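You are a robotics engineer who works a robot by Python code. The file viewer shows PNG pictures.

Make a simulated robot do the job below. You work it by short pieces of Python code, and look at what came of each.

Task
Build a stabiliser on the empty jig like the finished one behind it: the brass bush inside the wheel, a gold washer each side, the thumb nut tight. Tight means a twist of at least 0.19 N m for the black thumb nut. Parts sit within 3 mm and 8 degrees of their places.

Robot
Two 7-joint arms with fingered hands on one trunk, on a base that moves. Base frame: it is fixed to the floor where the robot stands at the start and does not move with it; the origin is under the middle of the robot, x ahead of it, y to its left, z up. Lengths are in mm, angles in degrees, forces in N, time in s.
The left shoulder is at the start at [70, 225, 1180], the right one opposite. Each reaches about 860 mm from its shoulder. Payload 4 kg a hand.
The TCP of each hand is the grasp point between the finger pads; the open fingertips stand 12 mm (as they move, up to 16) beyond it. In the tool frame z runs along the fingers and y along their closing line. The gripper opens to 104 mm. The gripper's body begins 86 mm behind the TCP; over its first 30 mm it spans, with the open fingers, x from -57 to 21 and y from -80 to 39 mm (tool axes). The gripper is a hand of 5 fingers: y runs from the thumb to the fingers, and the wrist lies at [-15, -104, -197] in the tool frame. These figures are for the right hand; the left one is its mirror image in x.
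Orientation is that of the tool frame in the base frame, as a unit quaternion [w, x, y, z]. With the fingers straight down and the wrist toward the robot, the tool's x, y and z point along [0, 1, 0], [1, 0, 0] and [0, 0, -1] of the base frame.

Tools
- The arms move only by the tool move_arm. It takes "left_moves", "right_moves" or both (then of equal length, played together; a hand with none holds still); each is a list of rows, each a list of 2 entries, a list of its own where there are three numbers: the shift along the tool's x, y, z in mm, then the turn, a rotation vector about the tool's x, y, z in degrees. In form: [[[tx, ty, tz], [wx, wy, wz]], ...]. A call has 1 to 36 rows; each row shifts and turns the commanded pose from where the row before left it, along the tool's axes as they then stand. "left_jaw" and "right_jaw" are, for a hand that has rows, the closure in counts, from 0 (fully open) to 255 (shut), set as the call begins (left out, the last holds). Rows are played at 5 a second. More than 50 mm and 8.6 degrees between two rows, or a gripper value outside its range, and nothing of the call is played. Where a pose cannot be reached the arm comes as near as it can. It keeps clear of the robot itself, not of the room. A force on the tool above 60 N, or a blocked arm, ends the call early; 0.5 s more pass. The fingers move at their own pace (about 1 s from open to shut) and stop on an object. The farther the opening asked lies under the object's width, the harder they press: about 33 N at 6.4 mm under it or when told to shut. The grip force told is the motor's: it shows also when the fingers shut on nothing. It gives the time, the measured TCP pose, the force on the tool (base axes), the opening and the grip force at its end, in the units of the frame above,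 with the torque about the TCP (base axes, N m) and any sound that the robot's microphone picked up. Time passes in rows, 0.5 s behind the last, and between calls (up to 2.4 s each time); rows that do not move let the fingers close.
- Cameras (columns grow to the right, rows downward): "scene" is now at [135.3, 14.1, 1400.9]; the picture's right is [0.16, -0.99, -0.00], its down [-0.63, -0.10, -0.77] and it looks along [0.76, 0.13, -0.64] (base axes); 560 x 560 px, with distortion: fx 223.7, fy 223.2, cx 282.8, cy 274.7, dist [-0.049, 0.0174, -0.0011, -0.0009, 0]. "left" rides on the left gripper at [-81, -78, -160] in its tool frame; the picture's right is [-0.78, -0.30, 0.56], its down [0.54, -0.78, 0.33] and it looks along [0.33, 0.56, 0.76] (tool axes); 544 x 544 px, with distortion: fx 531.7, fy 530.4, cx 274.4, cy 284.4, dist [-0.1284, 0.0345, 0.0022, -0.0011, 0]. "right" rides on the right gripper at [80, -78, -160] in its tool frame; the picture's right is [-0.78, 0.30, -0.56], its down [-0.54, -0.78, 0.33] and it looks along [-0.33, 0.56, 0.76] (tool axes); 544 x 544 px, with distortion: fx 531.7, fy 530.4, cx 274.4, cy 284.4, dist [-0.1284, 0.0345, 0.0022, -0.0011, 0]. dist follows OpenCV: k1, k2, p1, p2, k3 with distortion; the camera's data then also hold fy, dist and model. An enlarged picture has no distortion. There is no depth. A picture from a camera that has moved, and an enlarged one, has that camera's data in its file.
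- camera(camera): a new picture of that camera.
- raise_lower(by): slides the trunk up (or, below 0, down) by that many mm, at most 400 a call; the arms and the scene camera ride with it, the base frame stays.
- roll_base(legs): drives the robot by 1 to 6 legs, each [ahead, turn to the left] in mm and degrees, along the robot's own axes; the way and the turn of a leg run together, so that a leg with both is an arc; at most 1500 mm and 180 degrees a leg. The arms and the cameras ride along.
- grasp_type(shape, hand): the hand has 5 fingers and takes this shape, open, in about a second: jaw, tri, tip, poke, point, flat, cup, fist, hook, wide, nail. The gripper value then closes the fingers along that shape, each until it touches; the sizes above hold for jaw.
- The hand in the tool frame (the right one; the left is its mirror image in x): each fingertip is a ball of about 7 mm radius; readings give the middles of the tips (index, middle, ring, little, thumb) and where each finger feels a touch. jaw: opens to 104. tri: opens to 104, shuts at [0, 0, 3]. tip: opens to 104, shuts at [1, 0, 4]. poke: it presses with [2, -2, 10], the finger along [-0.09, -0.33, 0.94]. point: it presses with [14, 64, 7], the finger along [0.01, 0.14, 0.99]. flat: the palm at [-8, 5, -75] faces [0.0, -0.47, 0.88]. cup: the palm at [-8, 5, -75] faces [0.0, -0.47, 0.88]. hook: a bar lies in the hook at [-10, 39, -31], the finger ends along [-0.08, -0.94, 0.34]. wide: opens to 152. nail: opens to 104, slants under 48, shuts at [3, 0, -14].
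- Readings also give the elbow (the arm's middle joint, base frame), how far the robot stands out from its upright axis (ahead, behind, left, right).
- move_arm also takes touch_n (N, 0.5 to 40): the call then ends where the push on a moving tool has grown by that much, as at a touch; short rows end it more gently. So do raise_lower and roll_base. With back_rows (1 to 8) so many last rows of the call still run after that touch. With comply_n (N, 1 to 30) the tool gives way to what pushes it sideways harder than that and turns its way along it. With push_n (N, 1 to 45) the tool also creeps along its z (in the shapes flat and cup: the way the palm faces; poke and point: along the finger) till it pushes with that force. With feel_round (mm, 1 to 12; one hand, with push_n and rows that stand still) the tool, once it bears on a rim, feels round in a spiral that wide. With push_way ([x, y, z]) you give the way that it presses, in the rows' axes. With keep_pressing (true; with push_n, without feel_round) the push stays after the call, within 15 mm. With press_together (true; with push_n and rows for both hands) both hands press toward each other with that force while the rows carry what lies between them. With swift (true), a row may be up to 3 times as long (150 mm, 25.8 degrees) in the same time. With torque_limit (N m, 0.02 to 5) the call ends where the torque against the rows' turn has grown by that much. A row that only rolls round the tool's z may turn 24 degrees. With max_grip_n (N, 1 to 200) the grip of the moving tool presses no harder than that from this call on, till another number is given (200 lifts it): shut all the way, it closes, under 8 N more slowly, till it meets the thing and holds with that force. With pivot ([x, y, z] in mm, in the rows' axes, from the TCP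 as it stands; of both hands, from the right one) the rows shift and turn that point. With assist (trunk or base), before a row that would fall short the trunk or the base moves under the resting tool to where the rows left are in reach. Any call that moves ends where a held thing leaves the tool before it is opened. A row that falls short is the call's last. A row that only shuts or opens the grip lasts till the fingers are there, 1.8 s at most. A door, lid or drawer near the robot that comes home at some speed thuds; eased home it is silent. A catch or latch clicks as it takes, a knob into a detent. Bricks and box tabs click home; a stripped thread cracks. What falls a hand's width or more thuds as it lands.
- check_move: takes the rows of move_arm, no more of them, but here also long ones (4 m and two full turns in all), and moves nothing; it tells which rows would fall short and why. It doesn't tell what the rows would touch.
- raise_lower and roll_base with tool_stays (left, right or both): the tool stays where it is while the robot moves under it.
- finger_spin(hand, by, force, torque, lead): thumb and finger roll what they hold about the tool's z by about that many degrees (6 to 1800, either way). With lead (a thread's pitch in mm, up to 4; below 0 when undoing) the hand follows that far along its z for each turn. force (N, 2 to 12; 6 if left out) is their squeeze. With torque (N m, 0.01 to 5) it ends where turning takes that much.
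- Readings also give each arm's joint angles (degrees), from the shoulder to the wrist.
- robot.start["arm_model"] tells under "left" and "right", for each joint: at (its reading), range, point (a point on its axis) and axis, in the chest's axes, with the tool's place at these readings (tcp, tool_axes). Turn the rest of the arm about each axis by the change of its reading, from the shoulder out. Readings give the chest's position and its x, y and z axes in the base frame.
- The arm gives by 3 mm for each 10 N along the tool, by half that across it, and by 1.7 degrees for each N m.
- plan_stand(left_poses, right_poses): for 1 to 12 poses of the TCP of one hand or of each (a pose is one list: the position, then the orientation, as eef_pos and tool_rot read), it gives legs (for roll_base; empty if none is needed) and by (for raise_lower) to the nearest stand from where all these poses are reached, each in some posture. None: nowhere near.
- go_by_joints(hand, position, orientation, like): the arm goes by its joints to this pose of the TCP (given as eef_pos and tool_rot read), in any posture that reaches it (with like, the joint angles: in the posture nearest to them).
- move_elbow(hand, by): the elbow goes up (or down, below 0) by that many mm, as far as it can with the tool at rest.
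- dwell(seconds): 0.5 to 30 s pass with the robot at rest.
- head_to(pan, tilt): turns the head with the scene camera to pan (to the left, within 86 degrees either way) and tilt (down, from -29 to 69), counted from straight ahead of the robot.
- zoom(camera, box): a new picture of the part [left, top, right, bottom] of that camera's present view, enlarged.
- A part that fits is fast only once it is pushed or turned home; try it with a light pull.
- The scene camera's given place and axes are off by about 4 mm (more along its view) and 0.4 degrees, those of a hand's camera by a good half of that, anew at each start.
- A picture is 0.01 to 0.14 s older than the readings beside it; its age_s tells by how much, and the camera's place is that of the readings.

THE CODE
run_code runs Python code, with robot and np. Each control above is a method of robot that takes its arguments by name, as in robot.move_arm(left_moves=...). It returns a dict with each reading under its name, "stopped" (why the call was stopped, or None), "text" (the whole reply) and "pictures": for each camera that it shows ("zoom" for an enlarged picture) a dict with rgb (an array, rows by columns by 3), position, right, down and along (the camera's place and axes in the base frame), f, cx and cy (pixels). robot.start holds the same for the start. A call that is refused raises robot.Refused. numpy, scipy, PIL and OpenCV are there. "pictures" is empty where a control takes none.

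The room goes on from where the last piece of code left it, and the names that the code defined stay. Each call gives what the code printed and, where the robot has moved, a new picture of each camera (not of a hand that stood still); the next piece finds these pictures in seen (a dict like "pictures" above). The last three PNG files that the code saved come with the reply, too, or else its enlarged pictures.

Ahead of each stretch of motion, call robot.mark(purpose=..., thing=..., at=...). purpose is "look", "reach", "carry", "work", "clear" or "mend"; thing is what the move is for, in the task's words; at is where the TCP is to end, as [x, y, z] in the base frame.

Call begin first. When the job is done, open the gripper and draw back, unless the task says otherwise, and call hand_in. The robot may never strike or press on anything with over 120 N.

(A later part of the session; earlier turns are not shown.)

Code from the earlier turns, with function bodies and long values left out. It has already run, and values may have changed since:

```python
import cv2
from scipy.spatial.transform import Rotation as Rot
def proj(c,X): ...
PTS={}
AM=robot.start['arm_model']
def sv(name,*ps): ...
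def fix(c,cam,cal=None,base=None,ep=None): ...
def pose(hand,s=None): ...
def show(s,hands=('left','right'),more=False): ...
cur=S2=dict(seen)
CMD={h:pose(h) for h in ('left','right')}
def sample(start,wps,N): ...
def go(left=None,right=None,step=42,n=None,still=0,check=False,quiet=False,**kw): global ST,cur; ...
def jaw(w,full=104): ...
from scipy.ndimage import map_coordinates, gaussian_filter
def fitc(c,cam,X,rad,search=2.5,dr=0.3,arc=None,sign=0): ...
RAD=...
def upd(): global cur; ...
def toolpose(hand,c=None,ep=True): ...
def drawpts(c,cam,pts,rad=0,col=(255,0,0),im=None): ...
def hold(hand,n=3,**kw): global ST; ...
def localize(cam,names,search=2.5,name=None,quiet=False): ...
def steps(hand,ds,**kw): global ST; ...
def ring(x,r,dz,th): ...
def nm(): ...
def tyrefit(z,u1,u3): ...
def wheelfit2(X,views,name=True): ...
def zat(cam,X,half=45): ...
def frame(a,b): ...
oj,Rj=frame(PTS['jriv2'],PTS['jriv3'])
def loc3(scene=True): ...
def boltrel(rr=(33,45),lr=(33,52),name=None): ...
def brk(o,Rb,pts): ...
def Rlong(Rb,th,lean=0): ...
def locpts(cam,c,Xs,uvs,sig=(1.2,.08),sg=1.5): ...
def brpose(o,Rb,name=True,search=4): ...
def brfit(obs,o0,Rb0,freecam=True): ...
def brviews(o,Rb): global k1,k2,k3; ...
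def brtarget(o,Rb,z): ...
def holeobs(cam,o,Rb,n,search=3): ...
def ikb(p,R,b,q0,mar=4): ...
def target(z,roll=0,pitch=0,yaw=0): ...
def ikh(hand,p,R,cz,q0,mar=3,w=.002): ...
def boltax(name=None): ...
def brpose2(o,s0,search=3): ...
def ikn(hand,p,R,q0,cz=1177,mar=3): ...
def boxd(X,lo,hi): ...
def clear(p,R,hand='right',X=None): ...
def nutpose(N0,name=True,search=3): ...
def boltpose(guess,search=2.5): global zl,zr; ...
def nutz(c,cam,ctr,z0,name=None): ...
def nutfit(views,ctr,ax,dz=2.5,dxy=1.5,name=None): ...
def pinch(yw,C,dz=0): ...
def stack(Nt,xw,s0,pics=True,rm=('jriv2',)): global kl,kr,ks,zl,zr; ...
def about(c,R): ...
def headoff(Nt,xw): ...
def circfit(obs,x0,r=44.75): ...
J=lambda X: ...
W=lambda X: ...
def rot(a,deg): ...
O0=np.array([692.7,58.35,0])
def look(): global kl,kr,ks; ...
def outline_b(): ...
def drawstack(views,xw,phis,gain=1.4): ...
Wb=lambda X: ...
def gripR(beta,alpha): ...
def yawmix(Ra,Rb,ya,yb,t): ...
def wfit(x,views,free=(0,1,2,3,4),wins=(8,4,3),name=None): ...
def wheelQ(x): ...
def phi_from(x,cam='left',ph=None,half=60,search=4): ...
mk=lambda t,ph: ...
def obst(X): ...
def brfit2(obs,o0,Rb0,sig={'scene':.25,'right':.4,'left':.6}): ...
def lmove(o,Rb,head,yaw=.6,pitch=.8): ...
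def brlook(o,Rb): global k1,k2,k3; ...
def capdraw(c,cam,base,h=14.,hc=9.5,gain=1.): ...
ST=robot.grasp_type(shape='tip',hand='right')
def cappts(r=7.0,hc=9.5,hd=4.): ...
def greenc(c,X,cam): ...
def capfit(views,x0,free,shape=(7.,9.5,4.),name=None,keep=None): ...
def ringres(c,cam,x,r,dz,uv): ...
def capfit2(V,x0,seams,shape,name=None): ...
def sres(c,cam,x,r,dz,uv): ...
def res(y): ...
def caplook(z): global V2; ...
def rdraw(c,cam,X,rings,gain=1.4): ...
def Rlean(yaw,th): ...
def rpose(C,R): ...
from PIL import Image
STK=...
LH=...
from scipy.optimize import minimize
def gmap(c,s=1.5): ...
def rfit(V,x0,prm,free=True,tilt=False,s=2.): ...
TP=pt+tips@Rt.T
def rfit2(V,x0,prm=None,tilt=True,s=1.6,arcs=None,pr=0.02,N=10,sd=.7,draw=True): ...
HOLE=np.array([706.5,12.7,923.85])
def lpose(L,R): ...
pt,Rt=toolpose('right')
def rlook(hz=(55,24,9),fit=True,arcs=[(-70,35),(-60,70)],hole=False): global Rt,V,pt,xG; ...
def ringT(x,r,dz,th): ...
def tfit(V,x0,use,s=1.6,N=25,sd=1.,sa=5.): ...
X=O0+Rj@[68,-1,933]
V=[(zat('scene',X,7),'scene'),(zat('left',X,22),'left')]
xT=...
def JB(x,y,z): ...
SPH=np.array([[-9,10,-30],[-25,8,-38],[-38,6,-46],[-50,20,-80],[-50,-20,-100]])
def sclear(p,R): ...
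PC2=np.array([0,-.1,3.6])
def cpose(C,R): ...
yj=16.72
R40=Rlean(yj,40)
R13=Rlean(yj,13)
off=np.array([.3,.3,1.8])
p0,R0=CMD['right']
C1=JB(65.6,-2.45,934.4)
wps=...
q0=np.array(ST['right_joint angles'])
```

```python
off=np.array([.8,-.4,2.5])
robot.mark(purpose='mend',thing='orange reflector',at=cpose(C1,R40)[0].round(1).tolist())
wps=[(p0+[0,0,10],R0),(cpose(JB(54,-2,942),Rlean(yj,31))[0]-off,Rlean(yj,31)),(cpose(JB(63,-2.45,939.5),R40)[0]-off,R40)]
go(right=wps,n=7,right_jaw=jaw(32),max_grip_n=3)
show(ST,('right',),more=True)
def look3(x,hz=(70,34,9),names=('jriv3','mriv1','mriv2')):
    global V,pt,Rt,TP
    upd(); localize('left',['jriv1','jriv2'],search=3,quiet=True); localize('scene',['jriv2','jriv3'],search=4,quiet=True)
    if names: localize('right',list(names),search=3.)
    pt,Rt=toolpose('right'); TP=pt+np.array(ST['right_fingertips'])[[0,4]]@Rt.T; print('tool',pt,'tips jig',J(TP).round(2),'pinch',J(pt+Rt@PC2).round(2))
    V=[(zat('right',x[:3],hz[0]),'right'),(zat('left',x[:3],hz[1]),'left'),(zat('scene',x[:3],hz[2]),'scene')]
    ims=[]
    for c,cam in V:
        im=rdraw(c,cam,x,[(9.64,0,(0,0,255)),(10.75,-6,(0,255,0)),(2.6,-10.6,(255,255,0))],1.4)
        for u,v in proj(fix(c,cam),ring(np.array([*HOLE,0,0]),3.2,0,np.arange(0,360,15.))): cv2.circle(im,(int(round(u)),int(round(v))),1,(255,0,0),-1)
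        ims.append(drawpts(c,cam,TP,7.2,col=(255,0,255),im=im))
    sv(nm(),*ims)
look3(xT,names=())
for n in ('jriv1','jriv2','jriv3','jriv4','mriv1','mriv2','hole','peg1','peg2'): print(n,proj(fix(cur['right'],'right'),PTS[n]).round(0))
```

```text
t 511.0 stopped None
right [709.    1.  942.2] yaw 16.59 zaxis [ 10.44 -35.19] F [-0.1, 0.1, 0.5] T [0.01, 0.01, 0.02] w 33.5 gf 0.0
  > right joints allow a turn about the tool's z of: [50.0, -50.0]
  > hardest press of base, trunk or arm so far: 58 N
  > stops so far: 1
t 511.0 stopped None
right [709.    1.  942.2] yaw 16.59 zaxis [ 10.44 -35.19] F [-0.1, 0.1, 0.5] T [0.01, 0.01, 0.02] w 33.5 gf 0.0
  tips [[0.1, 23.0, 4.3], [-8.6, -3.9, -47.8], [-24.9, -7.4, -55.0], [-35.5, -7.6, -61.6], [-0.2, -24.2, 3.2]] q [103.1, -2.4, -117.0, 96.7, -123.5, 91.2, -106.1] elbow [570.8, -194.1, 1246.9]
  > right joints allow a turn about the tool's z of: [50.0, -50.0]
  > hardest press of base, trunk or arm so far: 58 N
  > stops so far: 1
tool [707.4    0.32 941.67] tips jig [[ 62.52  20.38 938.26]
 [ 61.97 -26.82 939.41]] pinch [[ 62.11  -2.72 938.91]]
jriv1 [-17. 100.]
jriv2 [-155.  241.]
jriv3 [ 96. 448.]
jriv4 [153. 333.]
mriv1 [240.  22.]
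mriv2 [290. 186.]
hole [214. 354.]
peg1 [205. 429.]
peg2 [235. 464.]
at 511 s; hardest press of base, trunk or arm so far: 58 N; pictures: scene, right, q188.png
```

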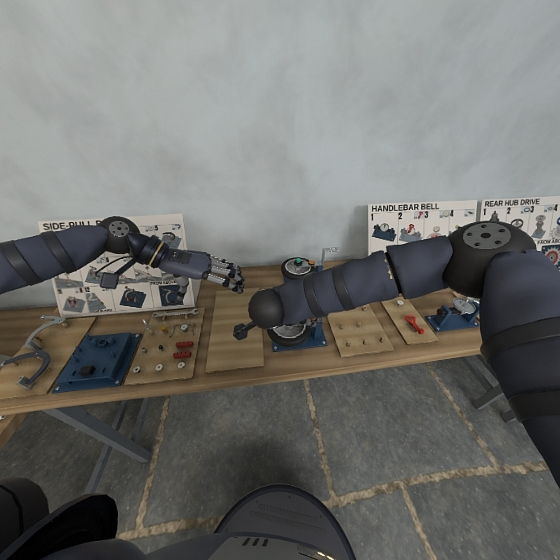

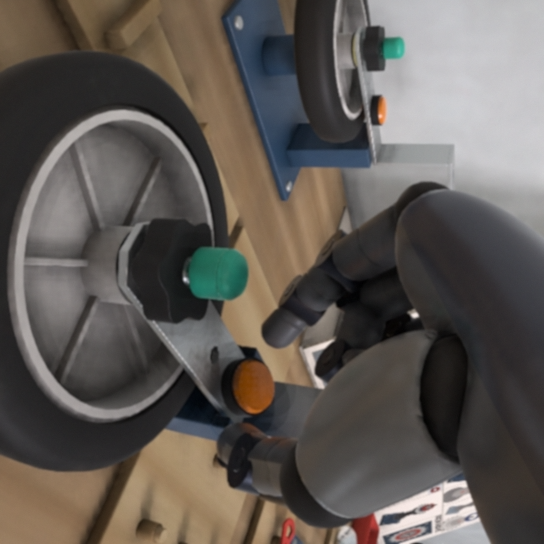

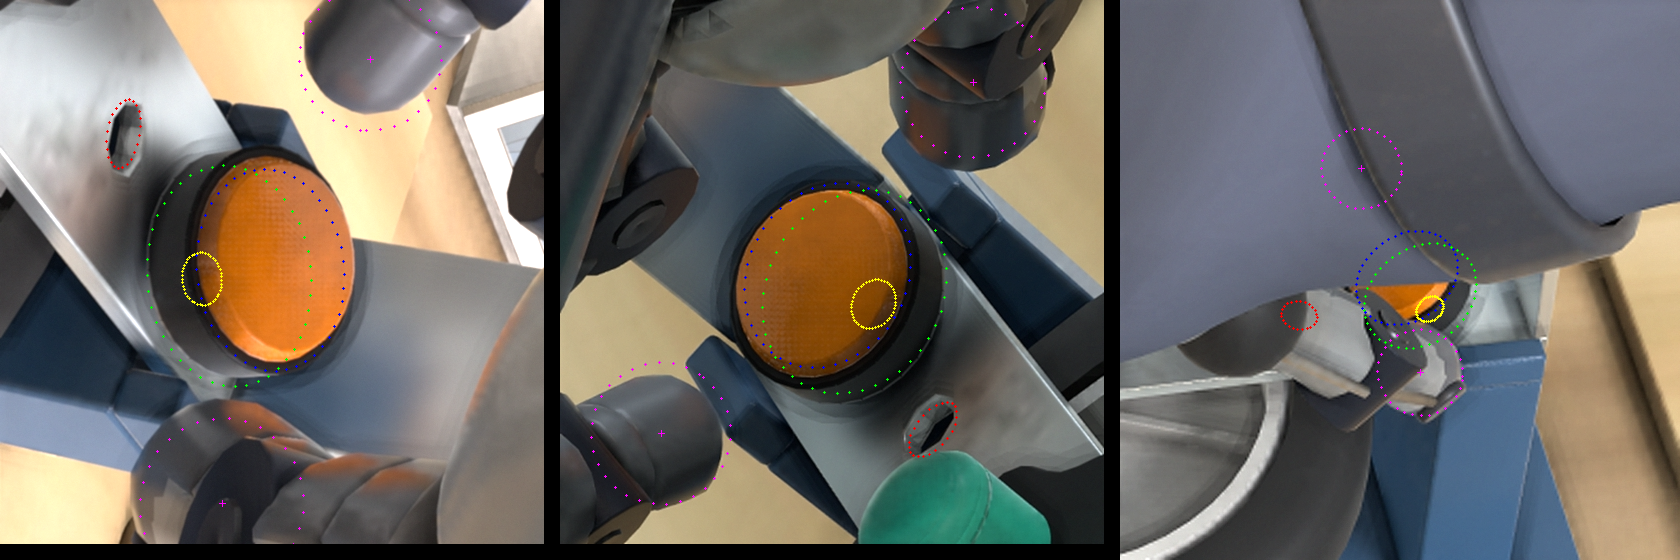

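```python
for n in ('peg3','peg4','peg5'): print(n,proj(fix(cur['right'],'right'),PTS[n]).round(0),RAD.get(n))
localize('right',['mriv1','mriv2','peg3'],search=3.,name=nm())
pt,Rt=toolpose('right'); print(J(pt+Rt@PC2))
Vh=[(zat('right',HOLE,30),'right'),(zat('left',HOLE,14),'left')]
for c,cam in Vh:
    Y,rr,im=fitc(c,cam,HOLE,3.2,1.5,dr=.2); print(cam,J(Y),rr)
V=[(zat('right',xT[:3],55),'right'),(zat('left',xT[:3],24),'left')]
U2=[[(9.64,0,-80,80),(10.7,-6,-70,70),(9.23,1.82,120,240)]]*2
xT=tfit(V,xT,U2,sd=1.,N=20)
```

```text
peg3 [164. 536.] 3.45
peg4 [199. 557.] 3.45
peg5 [225. 573.] 3.45
right epoch [-0.08 -0.17 -0.07 -0.01 -0.01 -0.  ] res px {'mriv1': 0.6, 'mriv2': 0.9, 'peg3': 0.2}
[[ 61.93  -2.63 938.87]]
right [[ 48.01   0.02 923.85]] 3.1578582178990504
left [[ 48.94   0.17 923.85]] 3.5006649676550348
lens base [709.98  -4.63 934.48  -7.65  26.38] jig [[ 65.28  -1.57 934.48]] normal in jig [-0.46  0.    0.89] tilt 27.5 lowest rim z 924.22 pin [[ 69.9   -1.61 925.61]]
at 511 s; hardest press of base, trunk or arm so far: 58 N; pictures: q189.png, q190.png
```

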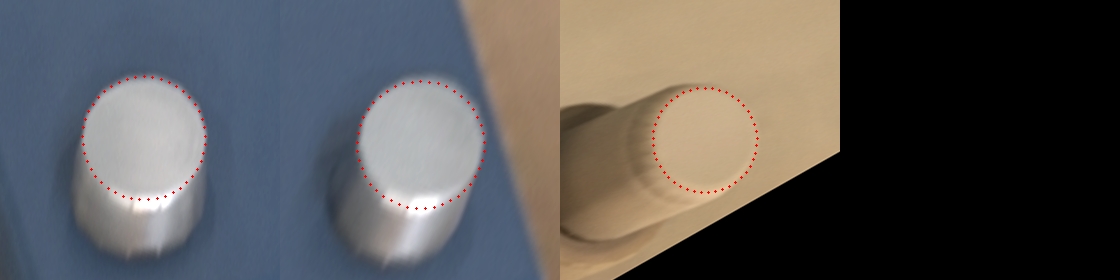

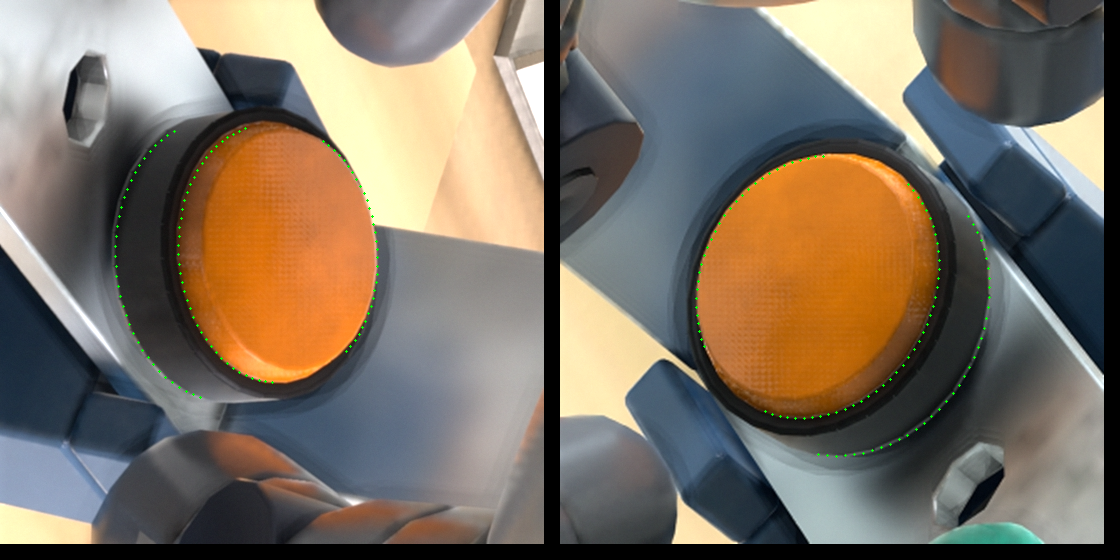

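```python
d=Rj@np.array([3.6,1.0,-5.0])
steps('right',[d*.45,d*.35,d*.2],touch_n=2)
look3(xT,names=('mriv1','mriv2'))
```

```text
t 511.9 stopped None
right [709.2  -2.4 937.5] yaw 16.62 zaxis [ 10.51 -35.12] F [0.7, -0.1, 0.2] T [0.02, 0.0, -0.02] w 33.5 gf 0.1
  > right joints allow a turn about the tool's z of: [50.0, -50.0]
  > hardest press of base, trunk or arm so far: 58 N
  > stops so far: 1
right epoch [ 0.79 -0.08 -0.03 -0.   -0.03 -0.02] res px {'mriv1': 0.7, 'mriv2': 0.2}
tool [709.37  -2.78 938.41] tips jig [[ 66.01  21.37 935.  ]
 [ 65.57 -25.83 936.13]] pinch [[ 65.66  -1.73 935.65]]
at 512 s; hardest press of base, trunk or arm so far: 58 N; pictures: scene, right, q191.png
```

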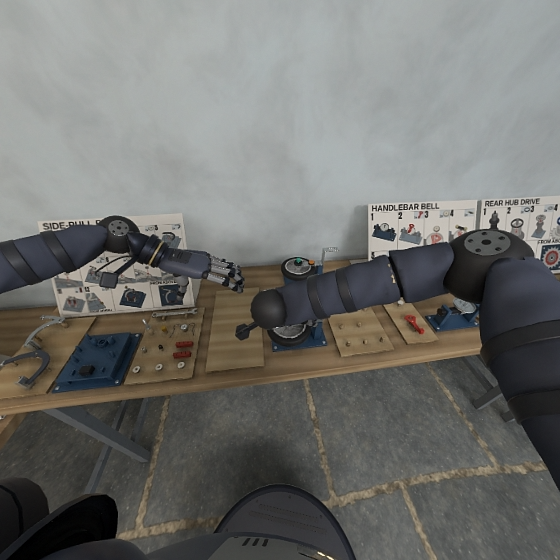

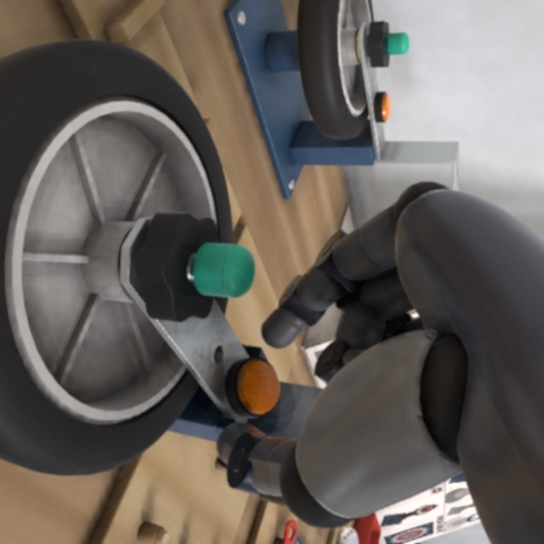

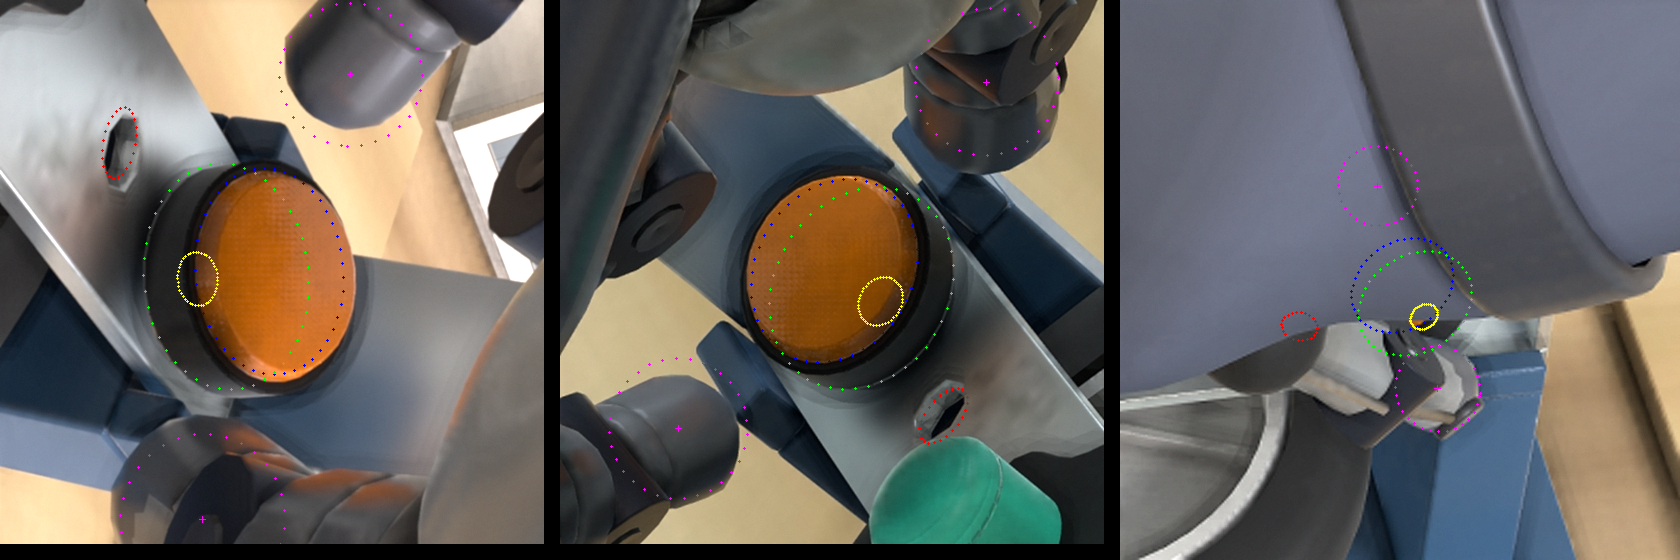

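```python
HOLE=JB(48.0,0.05,923.85); PTS['hole']=HOLE.copy()
localize('right',['mriv1','mriv2','hole'],search=2.)
pt,Rt=toolpose('right'); print('pinch',J(pt+Rt@PC2))
V=[(zat('right',xT[:3],55),'right'),(zat('left',xT[:3],24),'left')]
xT2=tfit(V,xT,U2,sd=.6,sa=2,N=12)
print('lens base in tool',(xT2[:3]-pt)@Rt,'minus pinch, jig axes',Rj.T@(xT2[:3]-pt-Rt@PC2))
```

```text
right epoch [ 0.63 -0.73  0.6   0.04 -0.03 -0.04] res px {'mriv1': 1.2, 'mriv2': 2.0, 'hole': 1.0}
pinch [[ 65.75  -1.06 935.23]]
lens base [709.97  -4.67 934.52  -7.41  26.88] jig [[ 65.33  -1.58 934.52]] normal in jig [-0.47  0.01  0.88] tilt 27.9 lowest rim z 924.21 pin [[ 70.    -1.69 925.68]]
lens base in tool [ 0.78 -0.62  3.87] minus pinch, jig axes [-0.43 -0.52 -0.71]
at 512 s; hardest press of base, trunk or arm so far: 58 N; pictures: q192.png
```

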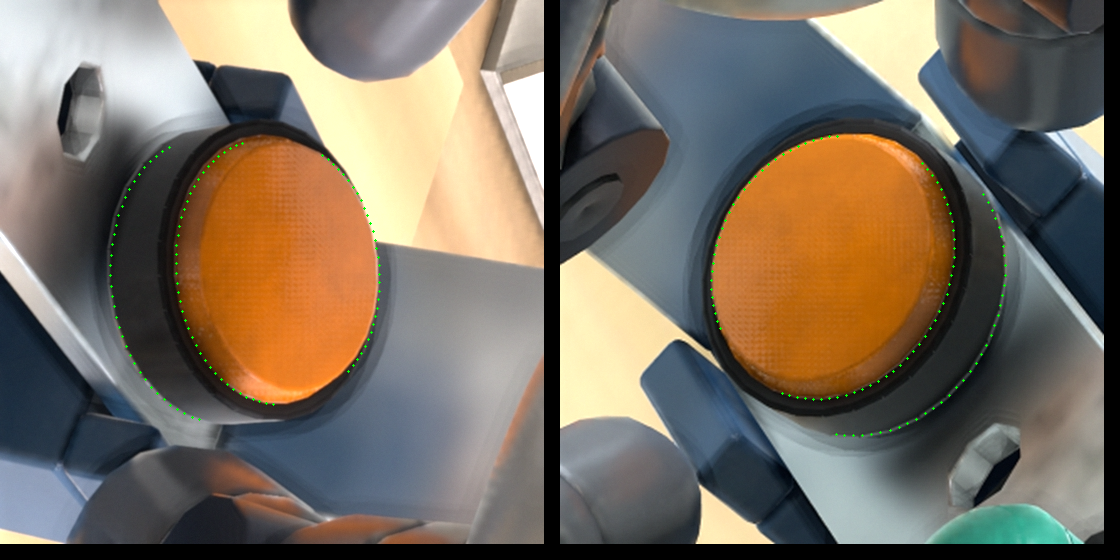

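```python
steps('right',[Rj@[0,-.4,-1.1],Rj@[0,-.1,-.7]],touch_n=2)
if not ST['stopped']:
    hold('right',5,right_jaw=255,max_grip_n=3.5)
show(ST,('right',),more=True)
look3(xT2,names=('mriv1','mriv2','hole'))
```

```text
t 512.8 stopped None
right [708.7  -3.1 935.3] yaw 16.62 zaxis [ 10.51 -35.12] F [0.1, 0.7, -0.2] T [-0.01, 0.01, 0.01] w 33.5 gf 0.1
  > right joints allow a turn about the tool's z of: [50.0, -50.0]
  > hardest press of base, trunk or arm so far: 58 N
  > stops so far: 1
t 514.8 stopped None
right [709.7  -3.  934.6] yaw 16.62 zaxis [ 10.51 -35.12] F [0.4, 1.0, 0.4] T [0.02, -0.06, 0.0] w 18.9 gf 3.8
  > left_mean force: [-0.01, 0.23, 0.12]
  > right_mean force: [0.69, 1.11, 0.19]
  > right_touch: [[-1.3, 16.0, 8.3], -, -, -, [0.9, -9.2, 3.9]]
  > right joints allow a turn about the tool's z of: [50.0, -50.0]
  > hardest press of base, trunk or arm so far: 58 N
  > stops so far: 1
t 514.8 stopped None
right [709.7  -3.  934.6] yaw 16.62 zaxis [ 10.51 -35.12] F [0.4, 1.0, 0.4] T [0.02, -0.06, 0.0] w 18.9 gf 3.8
  tips [[0.2, 18.2, 4.5], [-7.6, -2.8, -53.4], [-24.9, -6.0, -60.9], [-36.1, -7.5, -67.2], [-0.3, -16.5, 2.7]] q [99.6, -0.8, -115.1, 96.6, -127.3, 93.1, -107.5] elbow [572.6, -201.2, 1228.1]
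  > left_mean force: [-0.01, 0.23, 0.12]
  > right_mean force: [0.69, 1.11, 0.19]
  > right_touch: [[-1.3, 16.0, 8.3], -, -, -, [0.9, -9.2, 3.9]]
  > right joints allow a turn about the tool's z of: [50.0, -50.0]
  > hardest press of base, trunk or arm so far: 58 N
  > stops so far: 1
right epoch [ 0.37 -0.11  0.23  0.03 -0.01 -0.02] res px {'mriv1': 0.6, 'mriv2': 1.5, 'hole': 0.5}
tool [709.68  -2.48 934.88] tips jig [[ 65.87  16.96 931.29]
 [ 65.12 -17.73 933.02]] pinch [[ 65.46  -1.33 932.12]]
at 515 s; hardest press of base, trunk or arm so far: 58 N; pictures: scene, right, q193.png
```

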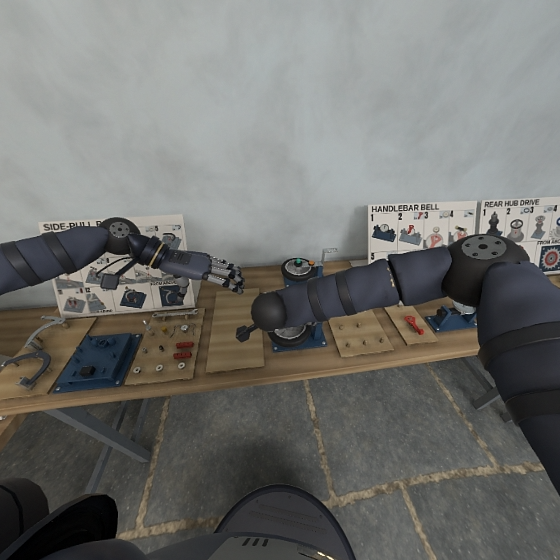

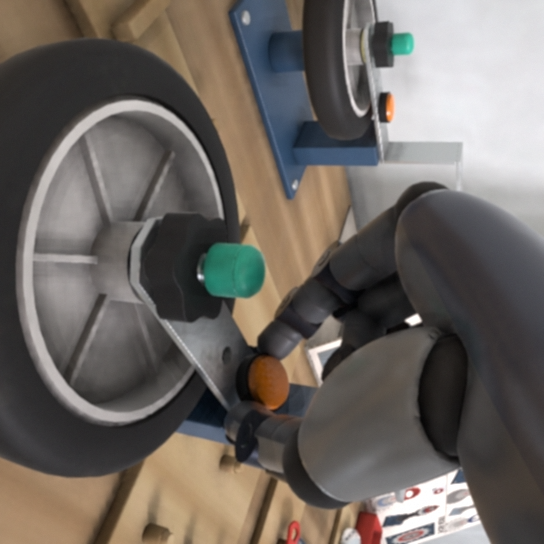

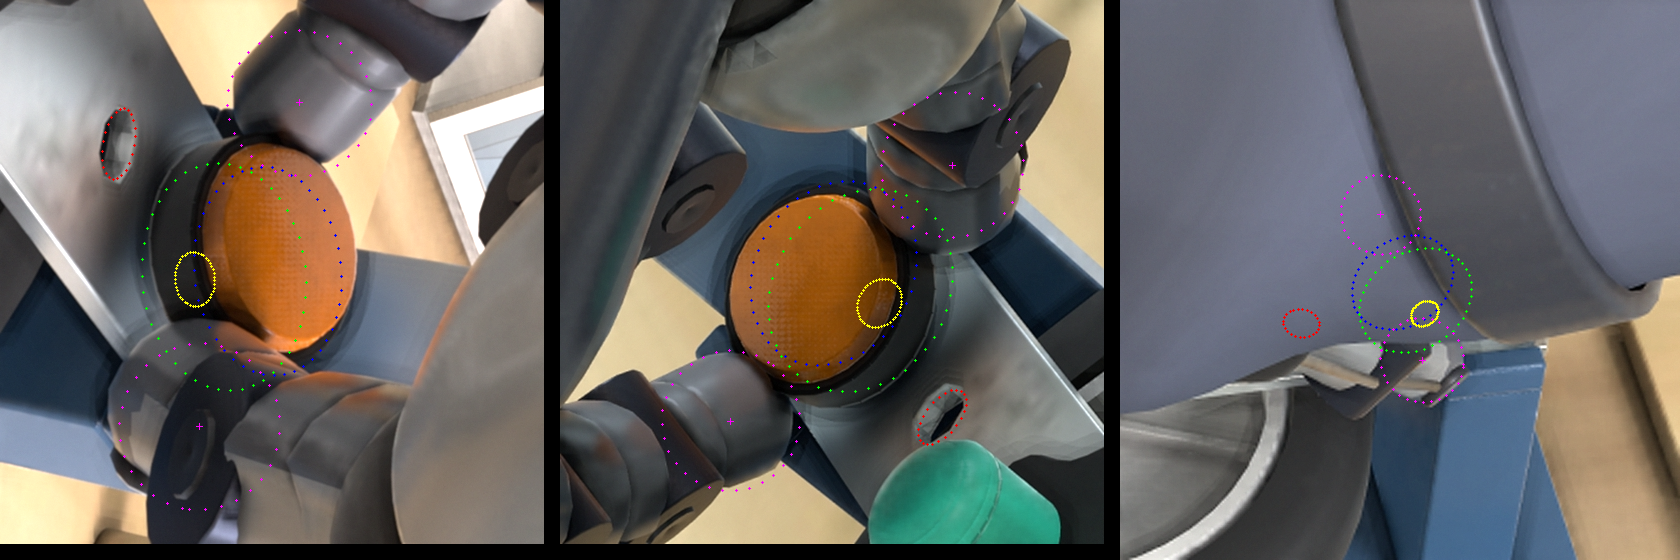

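```python
V=[(zat('right',xT[:3],55),'right'),(zat('left',xT[:3],24),'left')]
U3=[[(9.64,0,-70,50),(10.7,-6,-70,25),(9.23,1.82,120,240)],[(9.64,0,-70,70),(10.7,-6,-50,40),(9.23,1.82,120,240)]]
xT3=tfit(V,xT2+[2,.6,0,0,0],U3,sd=.8,sa=5,N=20)
print('lens base in tool',(xT3[:3]-pt)@Rt)
Q=Rot.from_rotvec(np.radians([-xT3[4],xT3[3],0])).as_matrix(); print('tips in the reflector frame',((TP-xT3[:3])@Q@Rj).round(2))
```

```text
lens base [713.01  -5.56 933.9   -4.46  27.6 ] jig [[ 67.05   1.07 933.9 ]] normal in jig [-0.47  0.06  0.88] tilt 28.0 lowest rim z 923.58 pin [[ 71.7    0.45 925.06]]
lens base in tool [-2.36  2.3   3.26]
tips in the reflector frame [[ -2.01  16.01  -0.78]
 [ -2.4  -18.74  -1.03]]
at 515 s; hardest press of base, trunk or arm so far: 58 N; pictures: q194.png
```

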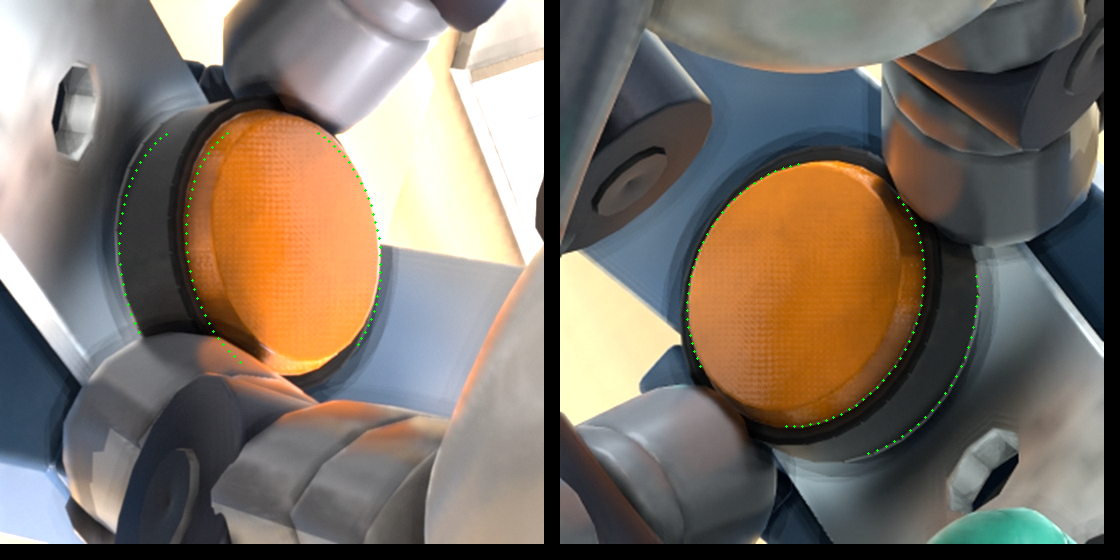

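```python
GT=(xT3[:3]-pt)@Rt; NT=Rt.T@Q[:,2]; print(GT,NT)
off=pt-CMD['right'][0]; print('off',off)
off=np.array([.5,0,1.5])
p0,R0=CMD['right']
GTe=GT+[0,-1.2,0]
pe=HOLE+[0,0,10.6+4.5]-R13@GTe
wps=[(p0+Rj@[-2.5,0,4.5],Rlean(yj,38)),(pe-off,R13)]
for p,R in sample(CMD['right'],wps,7): print(J(p+off+R@(GTe-10.6*NT)).round(1),'tab %.0f stack %.0f left %.0f'%(sclear(p+off,R),clear(p+off,R,X=STK),clear(p,R,X=LH)))
robot.mark(purpose='mend',thing='orange reflector',at=(pe-[0,0,7]).round(1).tolist())
go(right=wps,n=7)
show(ST,('right',),more=True)
upd(); pt,Rt=toolpose('right'); n_=Rt@NT
xe=np.array([*(pt+Rt@GTe),np.degrees(n_[0]),np.degrees(n_[1])]); print(xe)
for n in ('jriv1','jriv2','jriv3','jriv4','mriv1','mriv2','hole'): print(n,proj(fix(cur['right'],'right'),PTS[n]).round(0))
look3(xe,names=(),hz=(70,30,9))
```

```text
[-2.36  2.3   3.26] [-0.21  0.06 -0.98]
off [1.06 0.87 1.92]
[[ 69.4  -1.6 928.4]] tab 21 stack 9 left 31
[[ 65.1  -1.4 928.7]] tab 21 stack 11 left 38
[[ 60.   -1.2 928.9]] tab 21 stack 12 left 50
[[ 55.1  -1.  928.9]] tab 19 stack 14 left 63
[[ 51.4  -0.8 928.7]] tab 17 stack 16 left 65
[[ 49.1  -0.7 928.5]] tab 14 stack 16 left 68
[[ 48.1  -0.6 928.4]] tab 12 stack 16 left 70
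t 516.5 stopped None
right [705.6  15.8 943.1] yaw 16.69 zaxis [  3.6  -12.33] F [-0.7, 0.0, -0.6] T [0.0, 0.01, -0.03] w 19.0 gf 3.1
  > right_touch: [[0.2, 12.4, 3.8], -, -, -, [0.4, -10.2, 3.3]]
  > right joints allow a turn about the tool's z of: [80.0, -50.0]
  > hardest press of base, trunk or arm so far: 58 N
  > stops so far: 1
t 516.5 stopped None
right [705.6  15.8 943.1] yaw 16.69 zaxis [  3.6  -12.33] F [-0.7, 0.0, -0.6] T [0.0, 0.01, -0.03] w 19.0 gf 3.1
  tips [[0.2, 16.6, 3.4], [-7.6, -2.8, -53.4], [-24.9, -6.0, -60.9], [-36.1, -7.5, -67.2], [-0.3, -16.5, 2.7]] q [97.5, 13.8, -105.2, 104.2, -126.0, 77.7, -102.5] elbow [569.5, -288.4, 1217.6]
  > right_touch: [[0.2, 12.4, 3.8], -, -, -, [0.4, -10.2, 3.3]]
  > right joints allow a turn about the tool's z of: [80.0, -50.0]
  > hardest press of base, trunk or arm so far: 58 N
  > stops so far: 1
[706.22  11.77 940.9    3.18   1.73]
jriv1 [ 21. 230.]
jriv2 [-69. 351.]
jriv3 [192. 500.]
jriv4 [234. 390.]
mriv1 [263.  99.]
mriv2 [372. 227.]
hole [236. 388.]
tool [704.29  14.36 943.55] tips jig [[ 46.01  15.04 940.18]
 [ 46.4  -18.05 941.  ]] pinch [[ 46.28  -1.66 940.04]]
at 517 s; hardest press of base, trunk or arm so far: 58 N; pictures: scene, right, q195.png
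```

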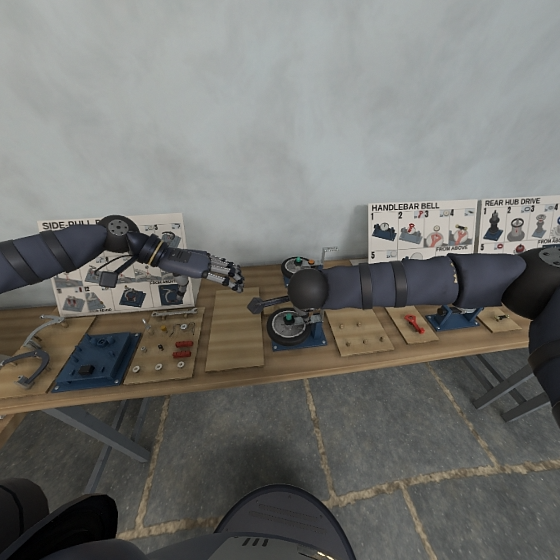

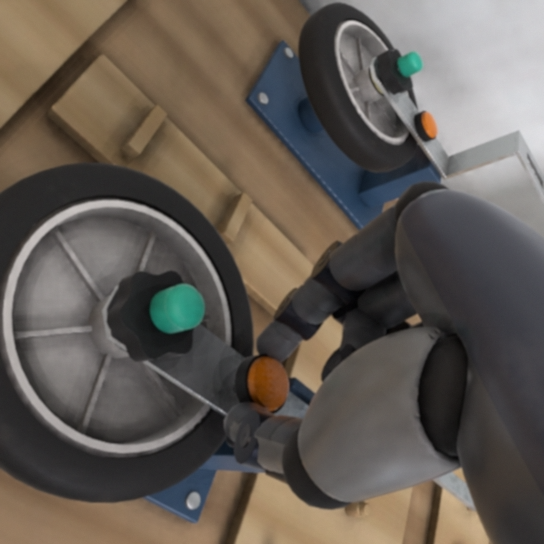

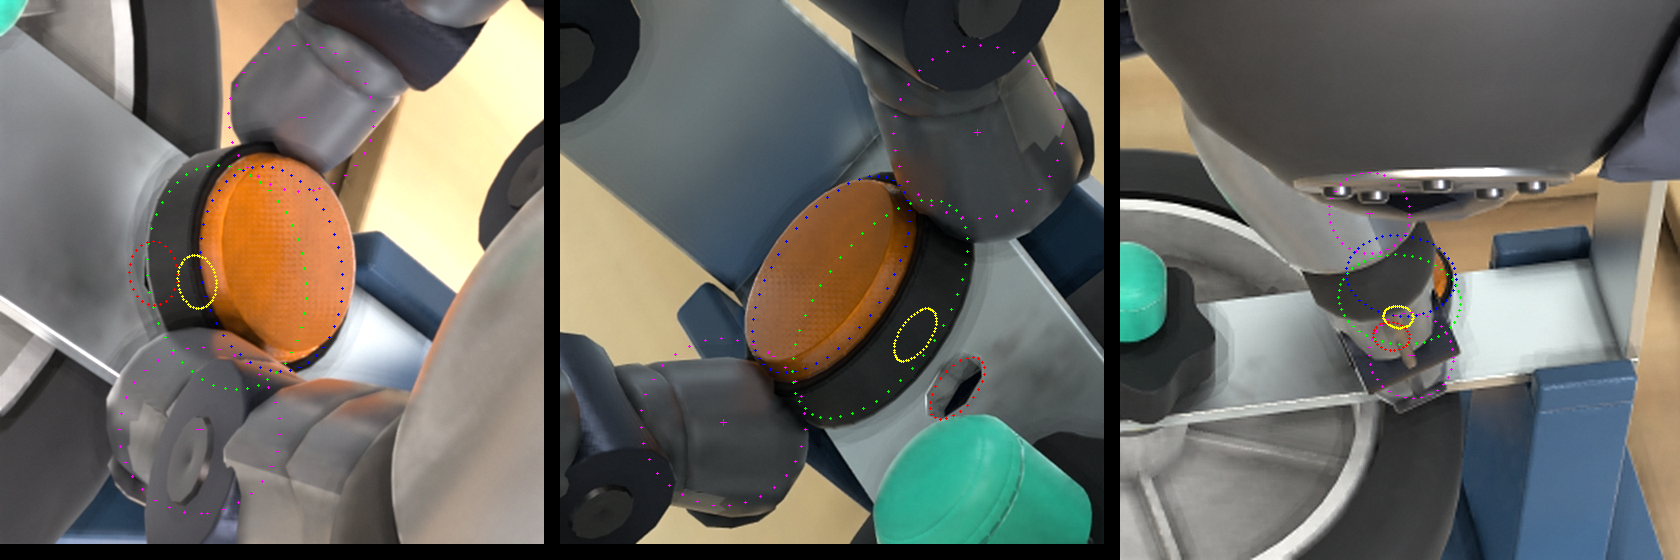

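```python
def fit3(x0,sd=.6,hole=False):
    global pt,Rt,V
    localize('right',['jriv3','mriv1'],search=3.)
    localize('left',['jriv1','jriv2']+(['hole'] if hole else []),search=2.5)
    pt,Rt=toolpose('right')
    V=[(zat('right',x0[:3]-[0,0,3],55),'right'),(zat('left',x0[:3]-[0,0,3],24),'left'),(zat('scene',x0[:3],5),'scene')]
    x=tfit(V,x0,[[(9.64,0,-70,45),(10.7,-6,-70,25),(9.23,1.82,130,230)],[(9.64,0,-60,70),(10.7,-6,-50,50),(9.23,1.82,130,230)],[(10.75,-.3,70,115)]],sd=sd,sa=3,N=16)
    print('rel hole (jig axes)',(Rj.T@(x[:3]-HOLE)).round(2),'in tool',((x[:3]-pt)@Rt).round(2)); return x
c=zat('left',HOLE,14); Y,rr,im=fitc(c,'left',HOLE,3.2,1.,dr=.15); print('hole by left',J(Y),rr)
xF=fit3(xe+[.8,.8,0,0,0])
sv(nm(),np.array(Image.fromarray(im).resize((560,560))),zat('scene',HOLE,12))
```

```text
hole by left [[ 48.55   0.18 923.85]] 3.2151828268493254
right epoch [-0.84  0.14  0.57  0.03  0.02 -0.02] res px {'jriv3': 0.7, 'mriv1': 0.9}
left epoch [-0.26  0.85  0.08  0.05  0.02 -0.01] res px {'jriv1': 0.4, 'jriv2': 0.5}
lens base [706.07  13.3  940.92   2.16   1.85] jig [[ 46.99  -0.16 940.92]] normal in jig [-0.02  0.04  1.  ] tilt 2.8 lowest rim z 934.39 pin [[ 47.19  -0.61 930.93]]
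rel hole (jig axes) [-1.01 -0.21 17.07] in tool [-1.31  1.54  1.9 ]
at 517 s; hardest press of base, trunk or arm so far: 58 N; pictures: q196.png, q197.png
```

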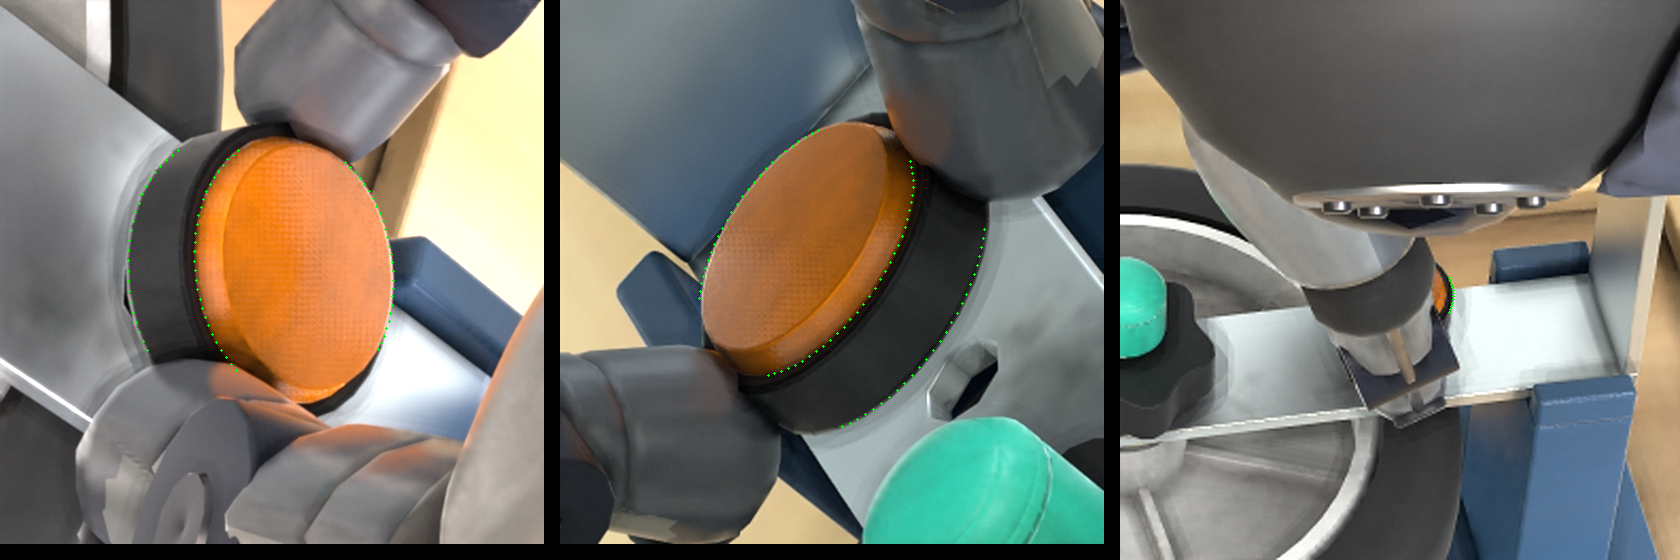

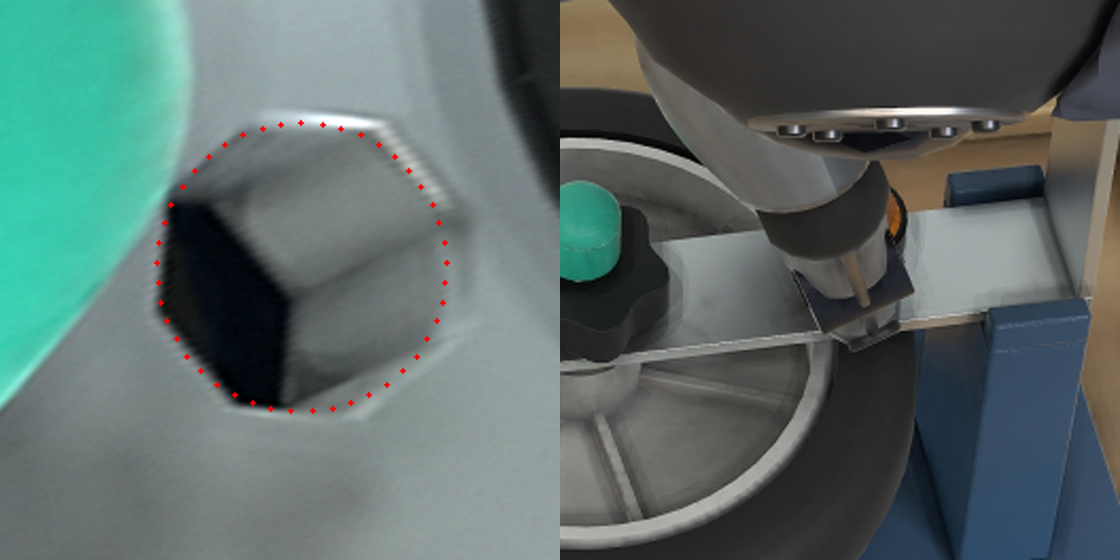

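```python
HOLE=JB(48.15,0.12,923.85); PTS['hole']=HOLE.copy()
GT=(xF[:3]-pt)@Rt
steps('right',[Rj@[.7,.4,-2.4],Rj@[.3,.1,-1.6],[0,0,-.8]],touch_n=1.5)
show(ST,('right',),more=True)
upd(); localize('scene',['jriv2','jriv3'],search=4,quiet=True); localize('right',['jriv3','mriv1'],search=3.,quiet=True); pt,Rt=toolpose('right')
xF=fit3(np.array([*(pt+Rt@GT),*xF[3:]]))
```

```text
t 517.4 stopped None
right [703.6  14.7 937.5] yaw 16.84 zaxis [  3.55 -12.41] F [-0.3, -0.5, -0.3] T [0.0, -0.02, 0.0] w 19.0 gf 4.0
  > right_touch: [[0.2, 11.7, 3.8], -, -, -, [-0.4, -10.3, 3.5]]
  > right joints allow a turn about the tool's z of: [80.0, -50.0]
  > hardest press of base, trunk or arm so far: 58 N
  > stops so far: 1
t 517.4 stopped None
right [703.6  14.7 937.5] yaw 16.84 zaxis [  3.55 -12.41] F [-0.3, -0.5, -0.3] T [0.0, -0.02, 0.0] w 19.0 gf 4.0
  tips [[0.2, 16.6, 3.4], [-7.6, -2.8, -53.4], [-24.9, -6.0, -60.9], [-36.1, -7.5, -67.2], [-0.3, -16.5, 2.7]] q [97.1, 14.0, -105.7, 104.2, -126.5, 77.3, -102.4] elbow [572.1, -288.7, 1212.7]
  > right_touch: [[0.2, 11.7, 3.8], -, -, -, [-0.4, -10.3, 3.5]]
  > right joints allow a turn about the tool's z of: [80.0, -50.0]
  > hardest press of base, trunk or arm so far: 58 N
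  > stops so far: 1
right epoch [ 0.33 -0.66 -0.15 -0.04 -0.01  0.01] res px {'jriv3': 0.3, 'mriv1': 0.6}
left epoch [-0.22  0.84  0.08  0.04  0.02 -0.01] res px {'jriv1': 0.4, 'jriv2': 0.5}
lens base [706.53  12.56 936.75   1.99   0.88] jig [[ 47.83   0.08 936.75]] normal in jig [-0.01  0.04  1.  ] tilt 2.2 lowest rim z 930.35 pin [[ 47.88  -0.3  926.76]]
rel hole (jig axes) [-0.32 -0.04 12.9 ] in tool [-1.19  1.35  1.42]
at 517 s; hardest press of base, trunk or arm so far: 58 N; pictures: scene, right, q198.png
```

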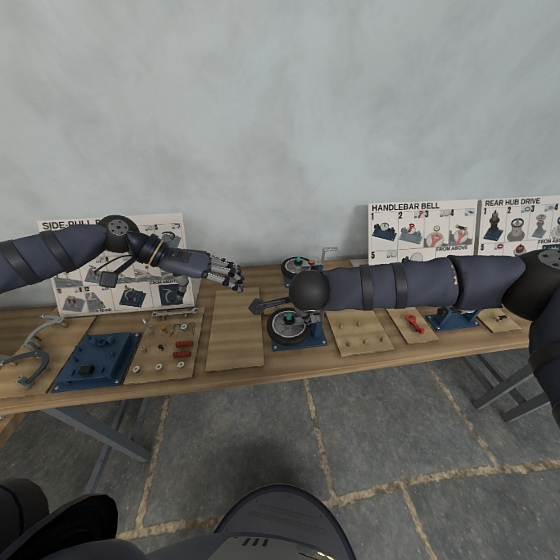

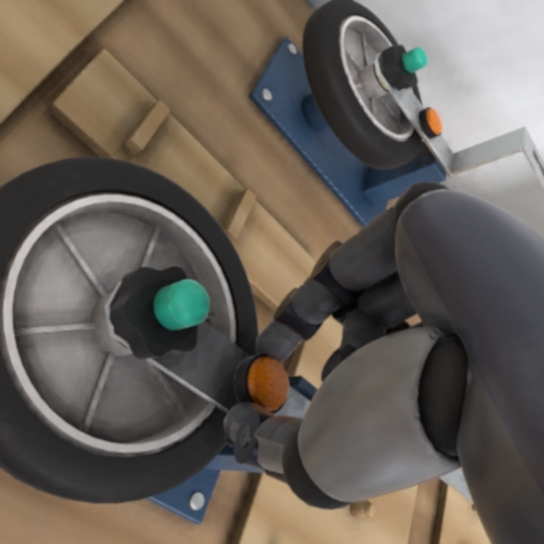

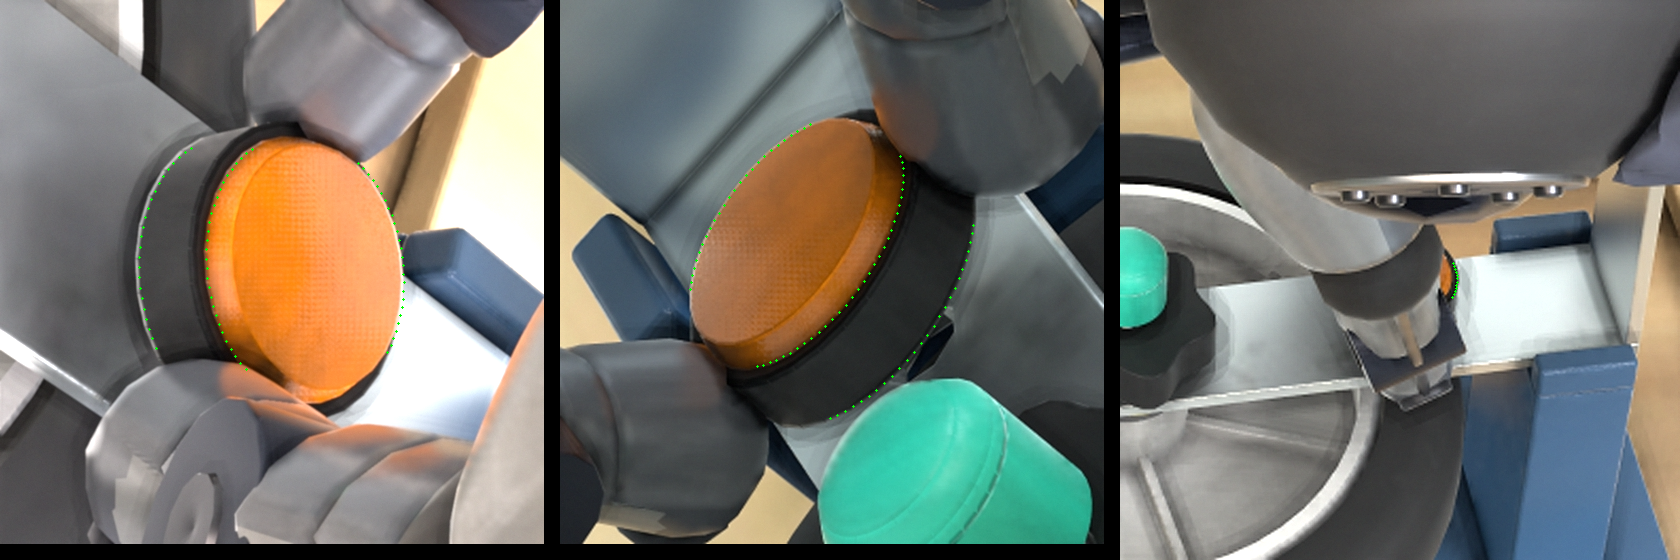

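```python
GT=(xF[:3]-pt)@Rt; GT0=GT.copy()
steps('right',[Rj@[.25,.3,-1.0],[0,0,-.8],[0,0,-.7],[0,0,-.5]]+[[0,0,0]]*2,touch_n=1.3)
show(ST,('right',),more=True)
upd(); localize('scene',['jriv2','jriv3'],search=4,quiet=True); localize('right',['jriv3','mriv1'],search=3.,quiet=True); pt,Rt=toolpose('right')
xF=fit3(np.array([*(pt+Rt@GT),*xF[3:]]))
```

```text
t 518.7 stopped None
right [705.1  14.8 934.9] yaw 16.84 zaxis [  3.55 -12.41] F [-0.5, 0.7, -1.8] T [0.0, -0.02, 0.02] w 19.0 gf 3.8
  > left_mean force: [0.11, -0.45, 0.01]
  > right_mean force: [-0.02, 0.28, 0.54]
  > right_touch: [[-0.5, 12.4, 3.7], -, -, -, [0.4, -10.0, 3.0]]
  > right joints allow a turn about the tool's z of: [80.0, -50.0]
  > hardest press of base, trunk or arm so far: 58 N
  > stops so far: 1
t 518.7 stopped None
right [705.1  14.8 934.9] yaw 16.84 zaxis [  3.55 -12.41] F [-0.5, 0.7, -1.8] T [0.0, -0.02, 0.02] w 19.0 gf 3.8
  tips [[0.2, 16.6, 3.4], [-7.6, -2.8, -53.4], [-24.9, -6.0, -60.9], [-36.1, -7.5, -67.2], [-0.3, -16.5, 2.7]] q [96.8, 13.8, -105.9, 104.0, -126.9, 77.2, -102.2] elbow [571.1, -284.5, 1210.8]
  > left_mean force: [0.11, -0.45, 0.01]
  > right_mean force: [-0.02, 0.28, 0.54]
  > right_touch: [[-0.5, 12.4, 3.7], -, -, -, [0.4, -10.0, 3.0]]
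  > right joints allow a turn about the tool's z of: [80.0, -50.0]
  > hardest press of base, trunk or arm so far: 58 N
  > stops so far: 1
right epoch [ 1.15 -1.93  0.56 -0.04 -0.04 -0.01] res px {'jriv3': 0.7, 'mriv1': 0.5}
left epoch [-0.28  0.71  0.09  0.04  0.02 -0.01] res px {'jriv1': 0.4, 'jriv2': 0.5}
lens base [706.04  13.5  933.79   2.15   0.51] jig [[ 46.79  -0.12 933.79]] normal in jig [0.   0.04 1.  ] tilt 2.2 lowest rim z 927.38 pin [[ 46.77  -0.5  923.8 ]]
rel hole (jig axes) [-1.36 -0.24  9.94] in tool [-0.45  0.91  0.53]
at 519 s; hardest press of base, trunk or arm so far: 58 N; pictures: scene, right, q199.png
```

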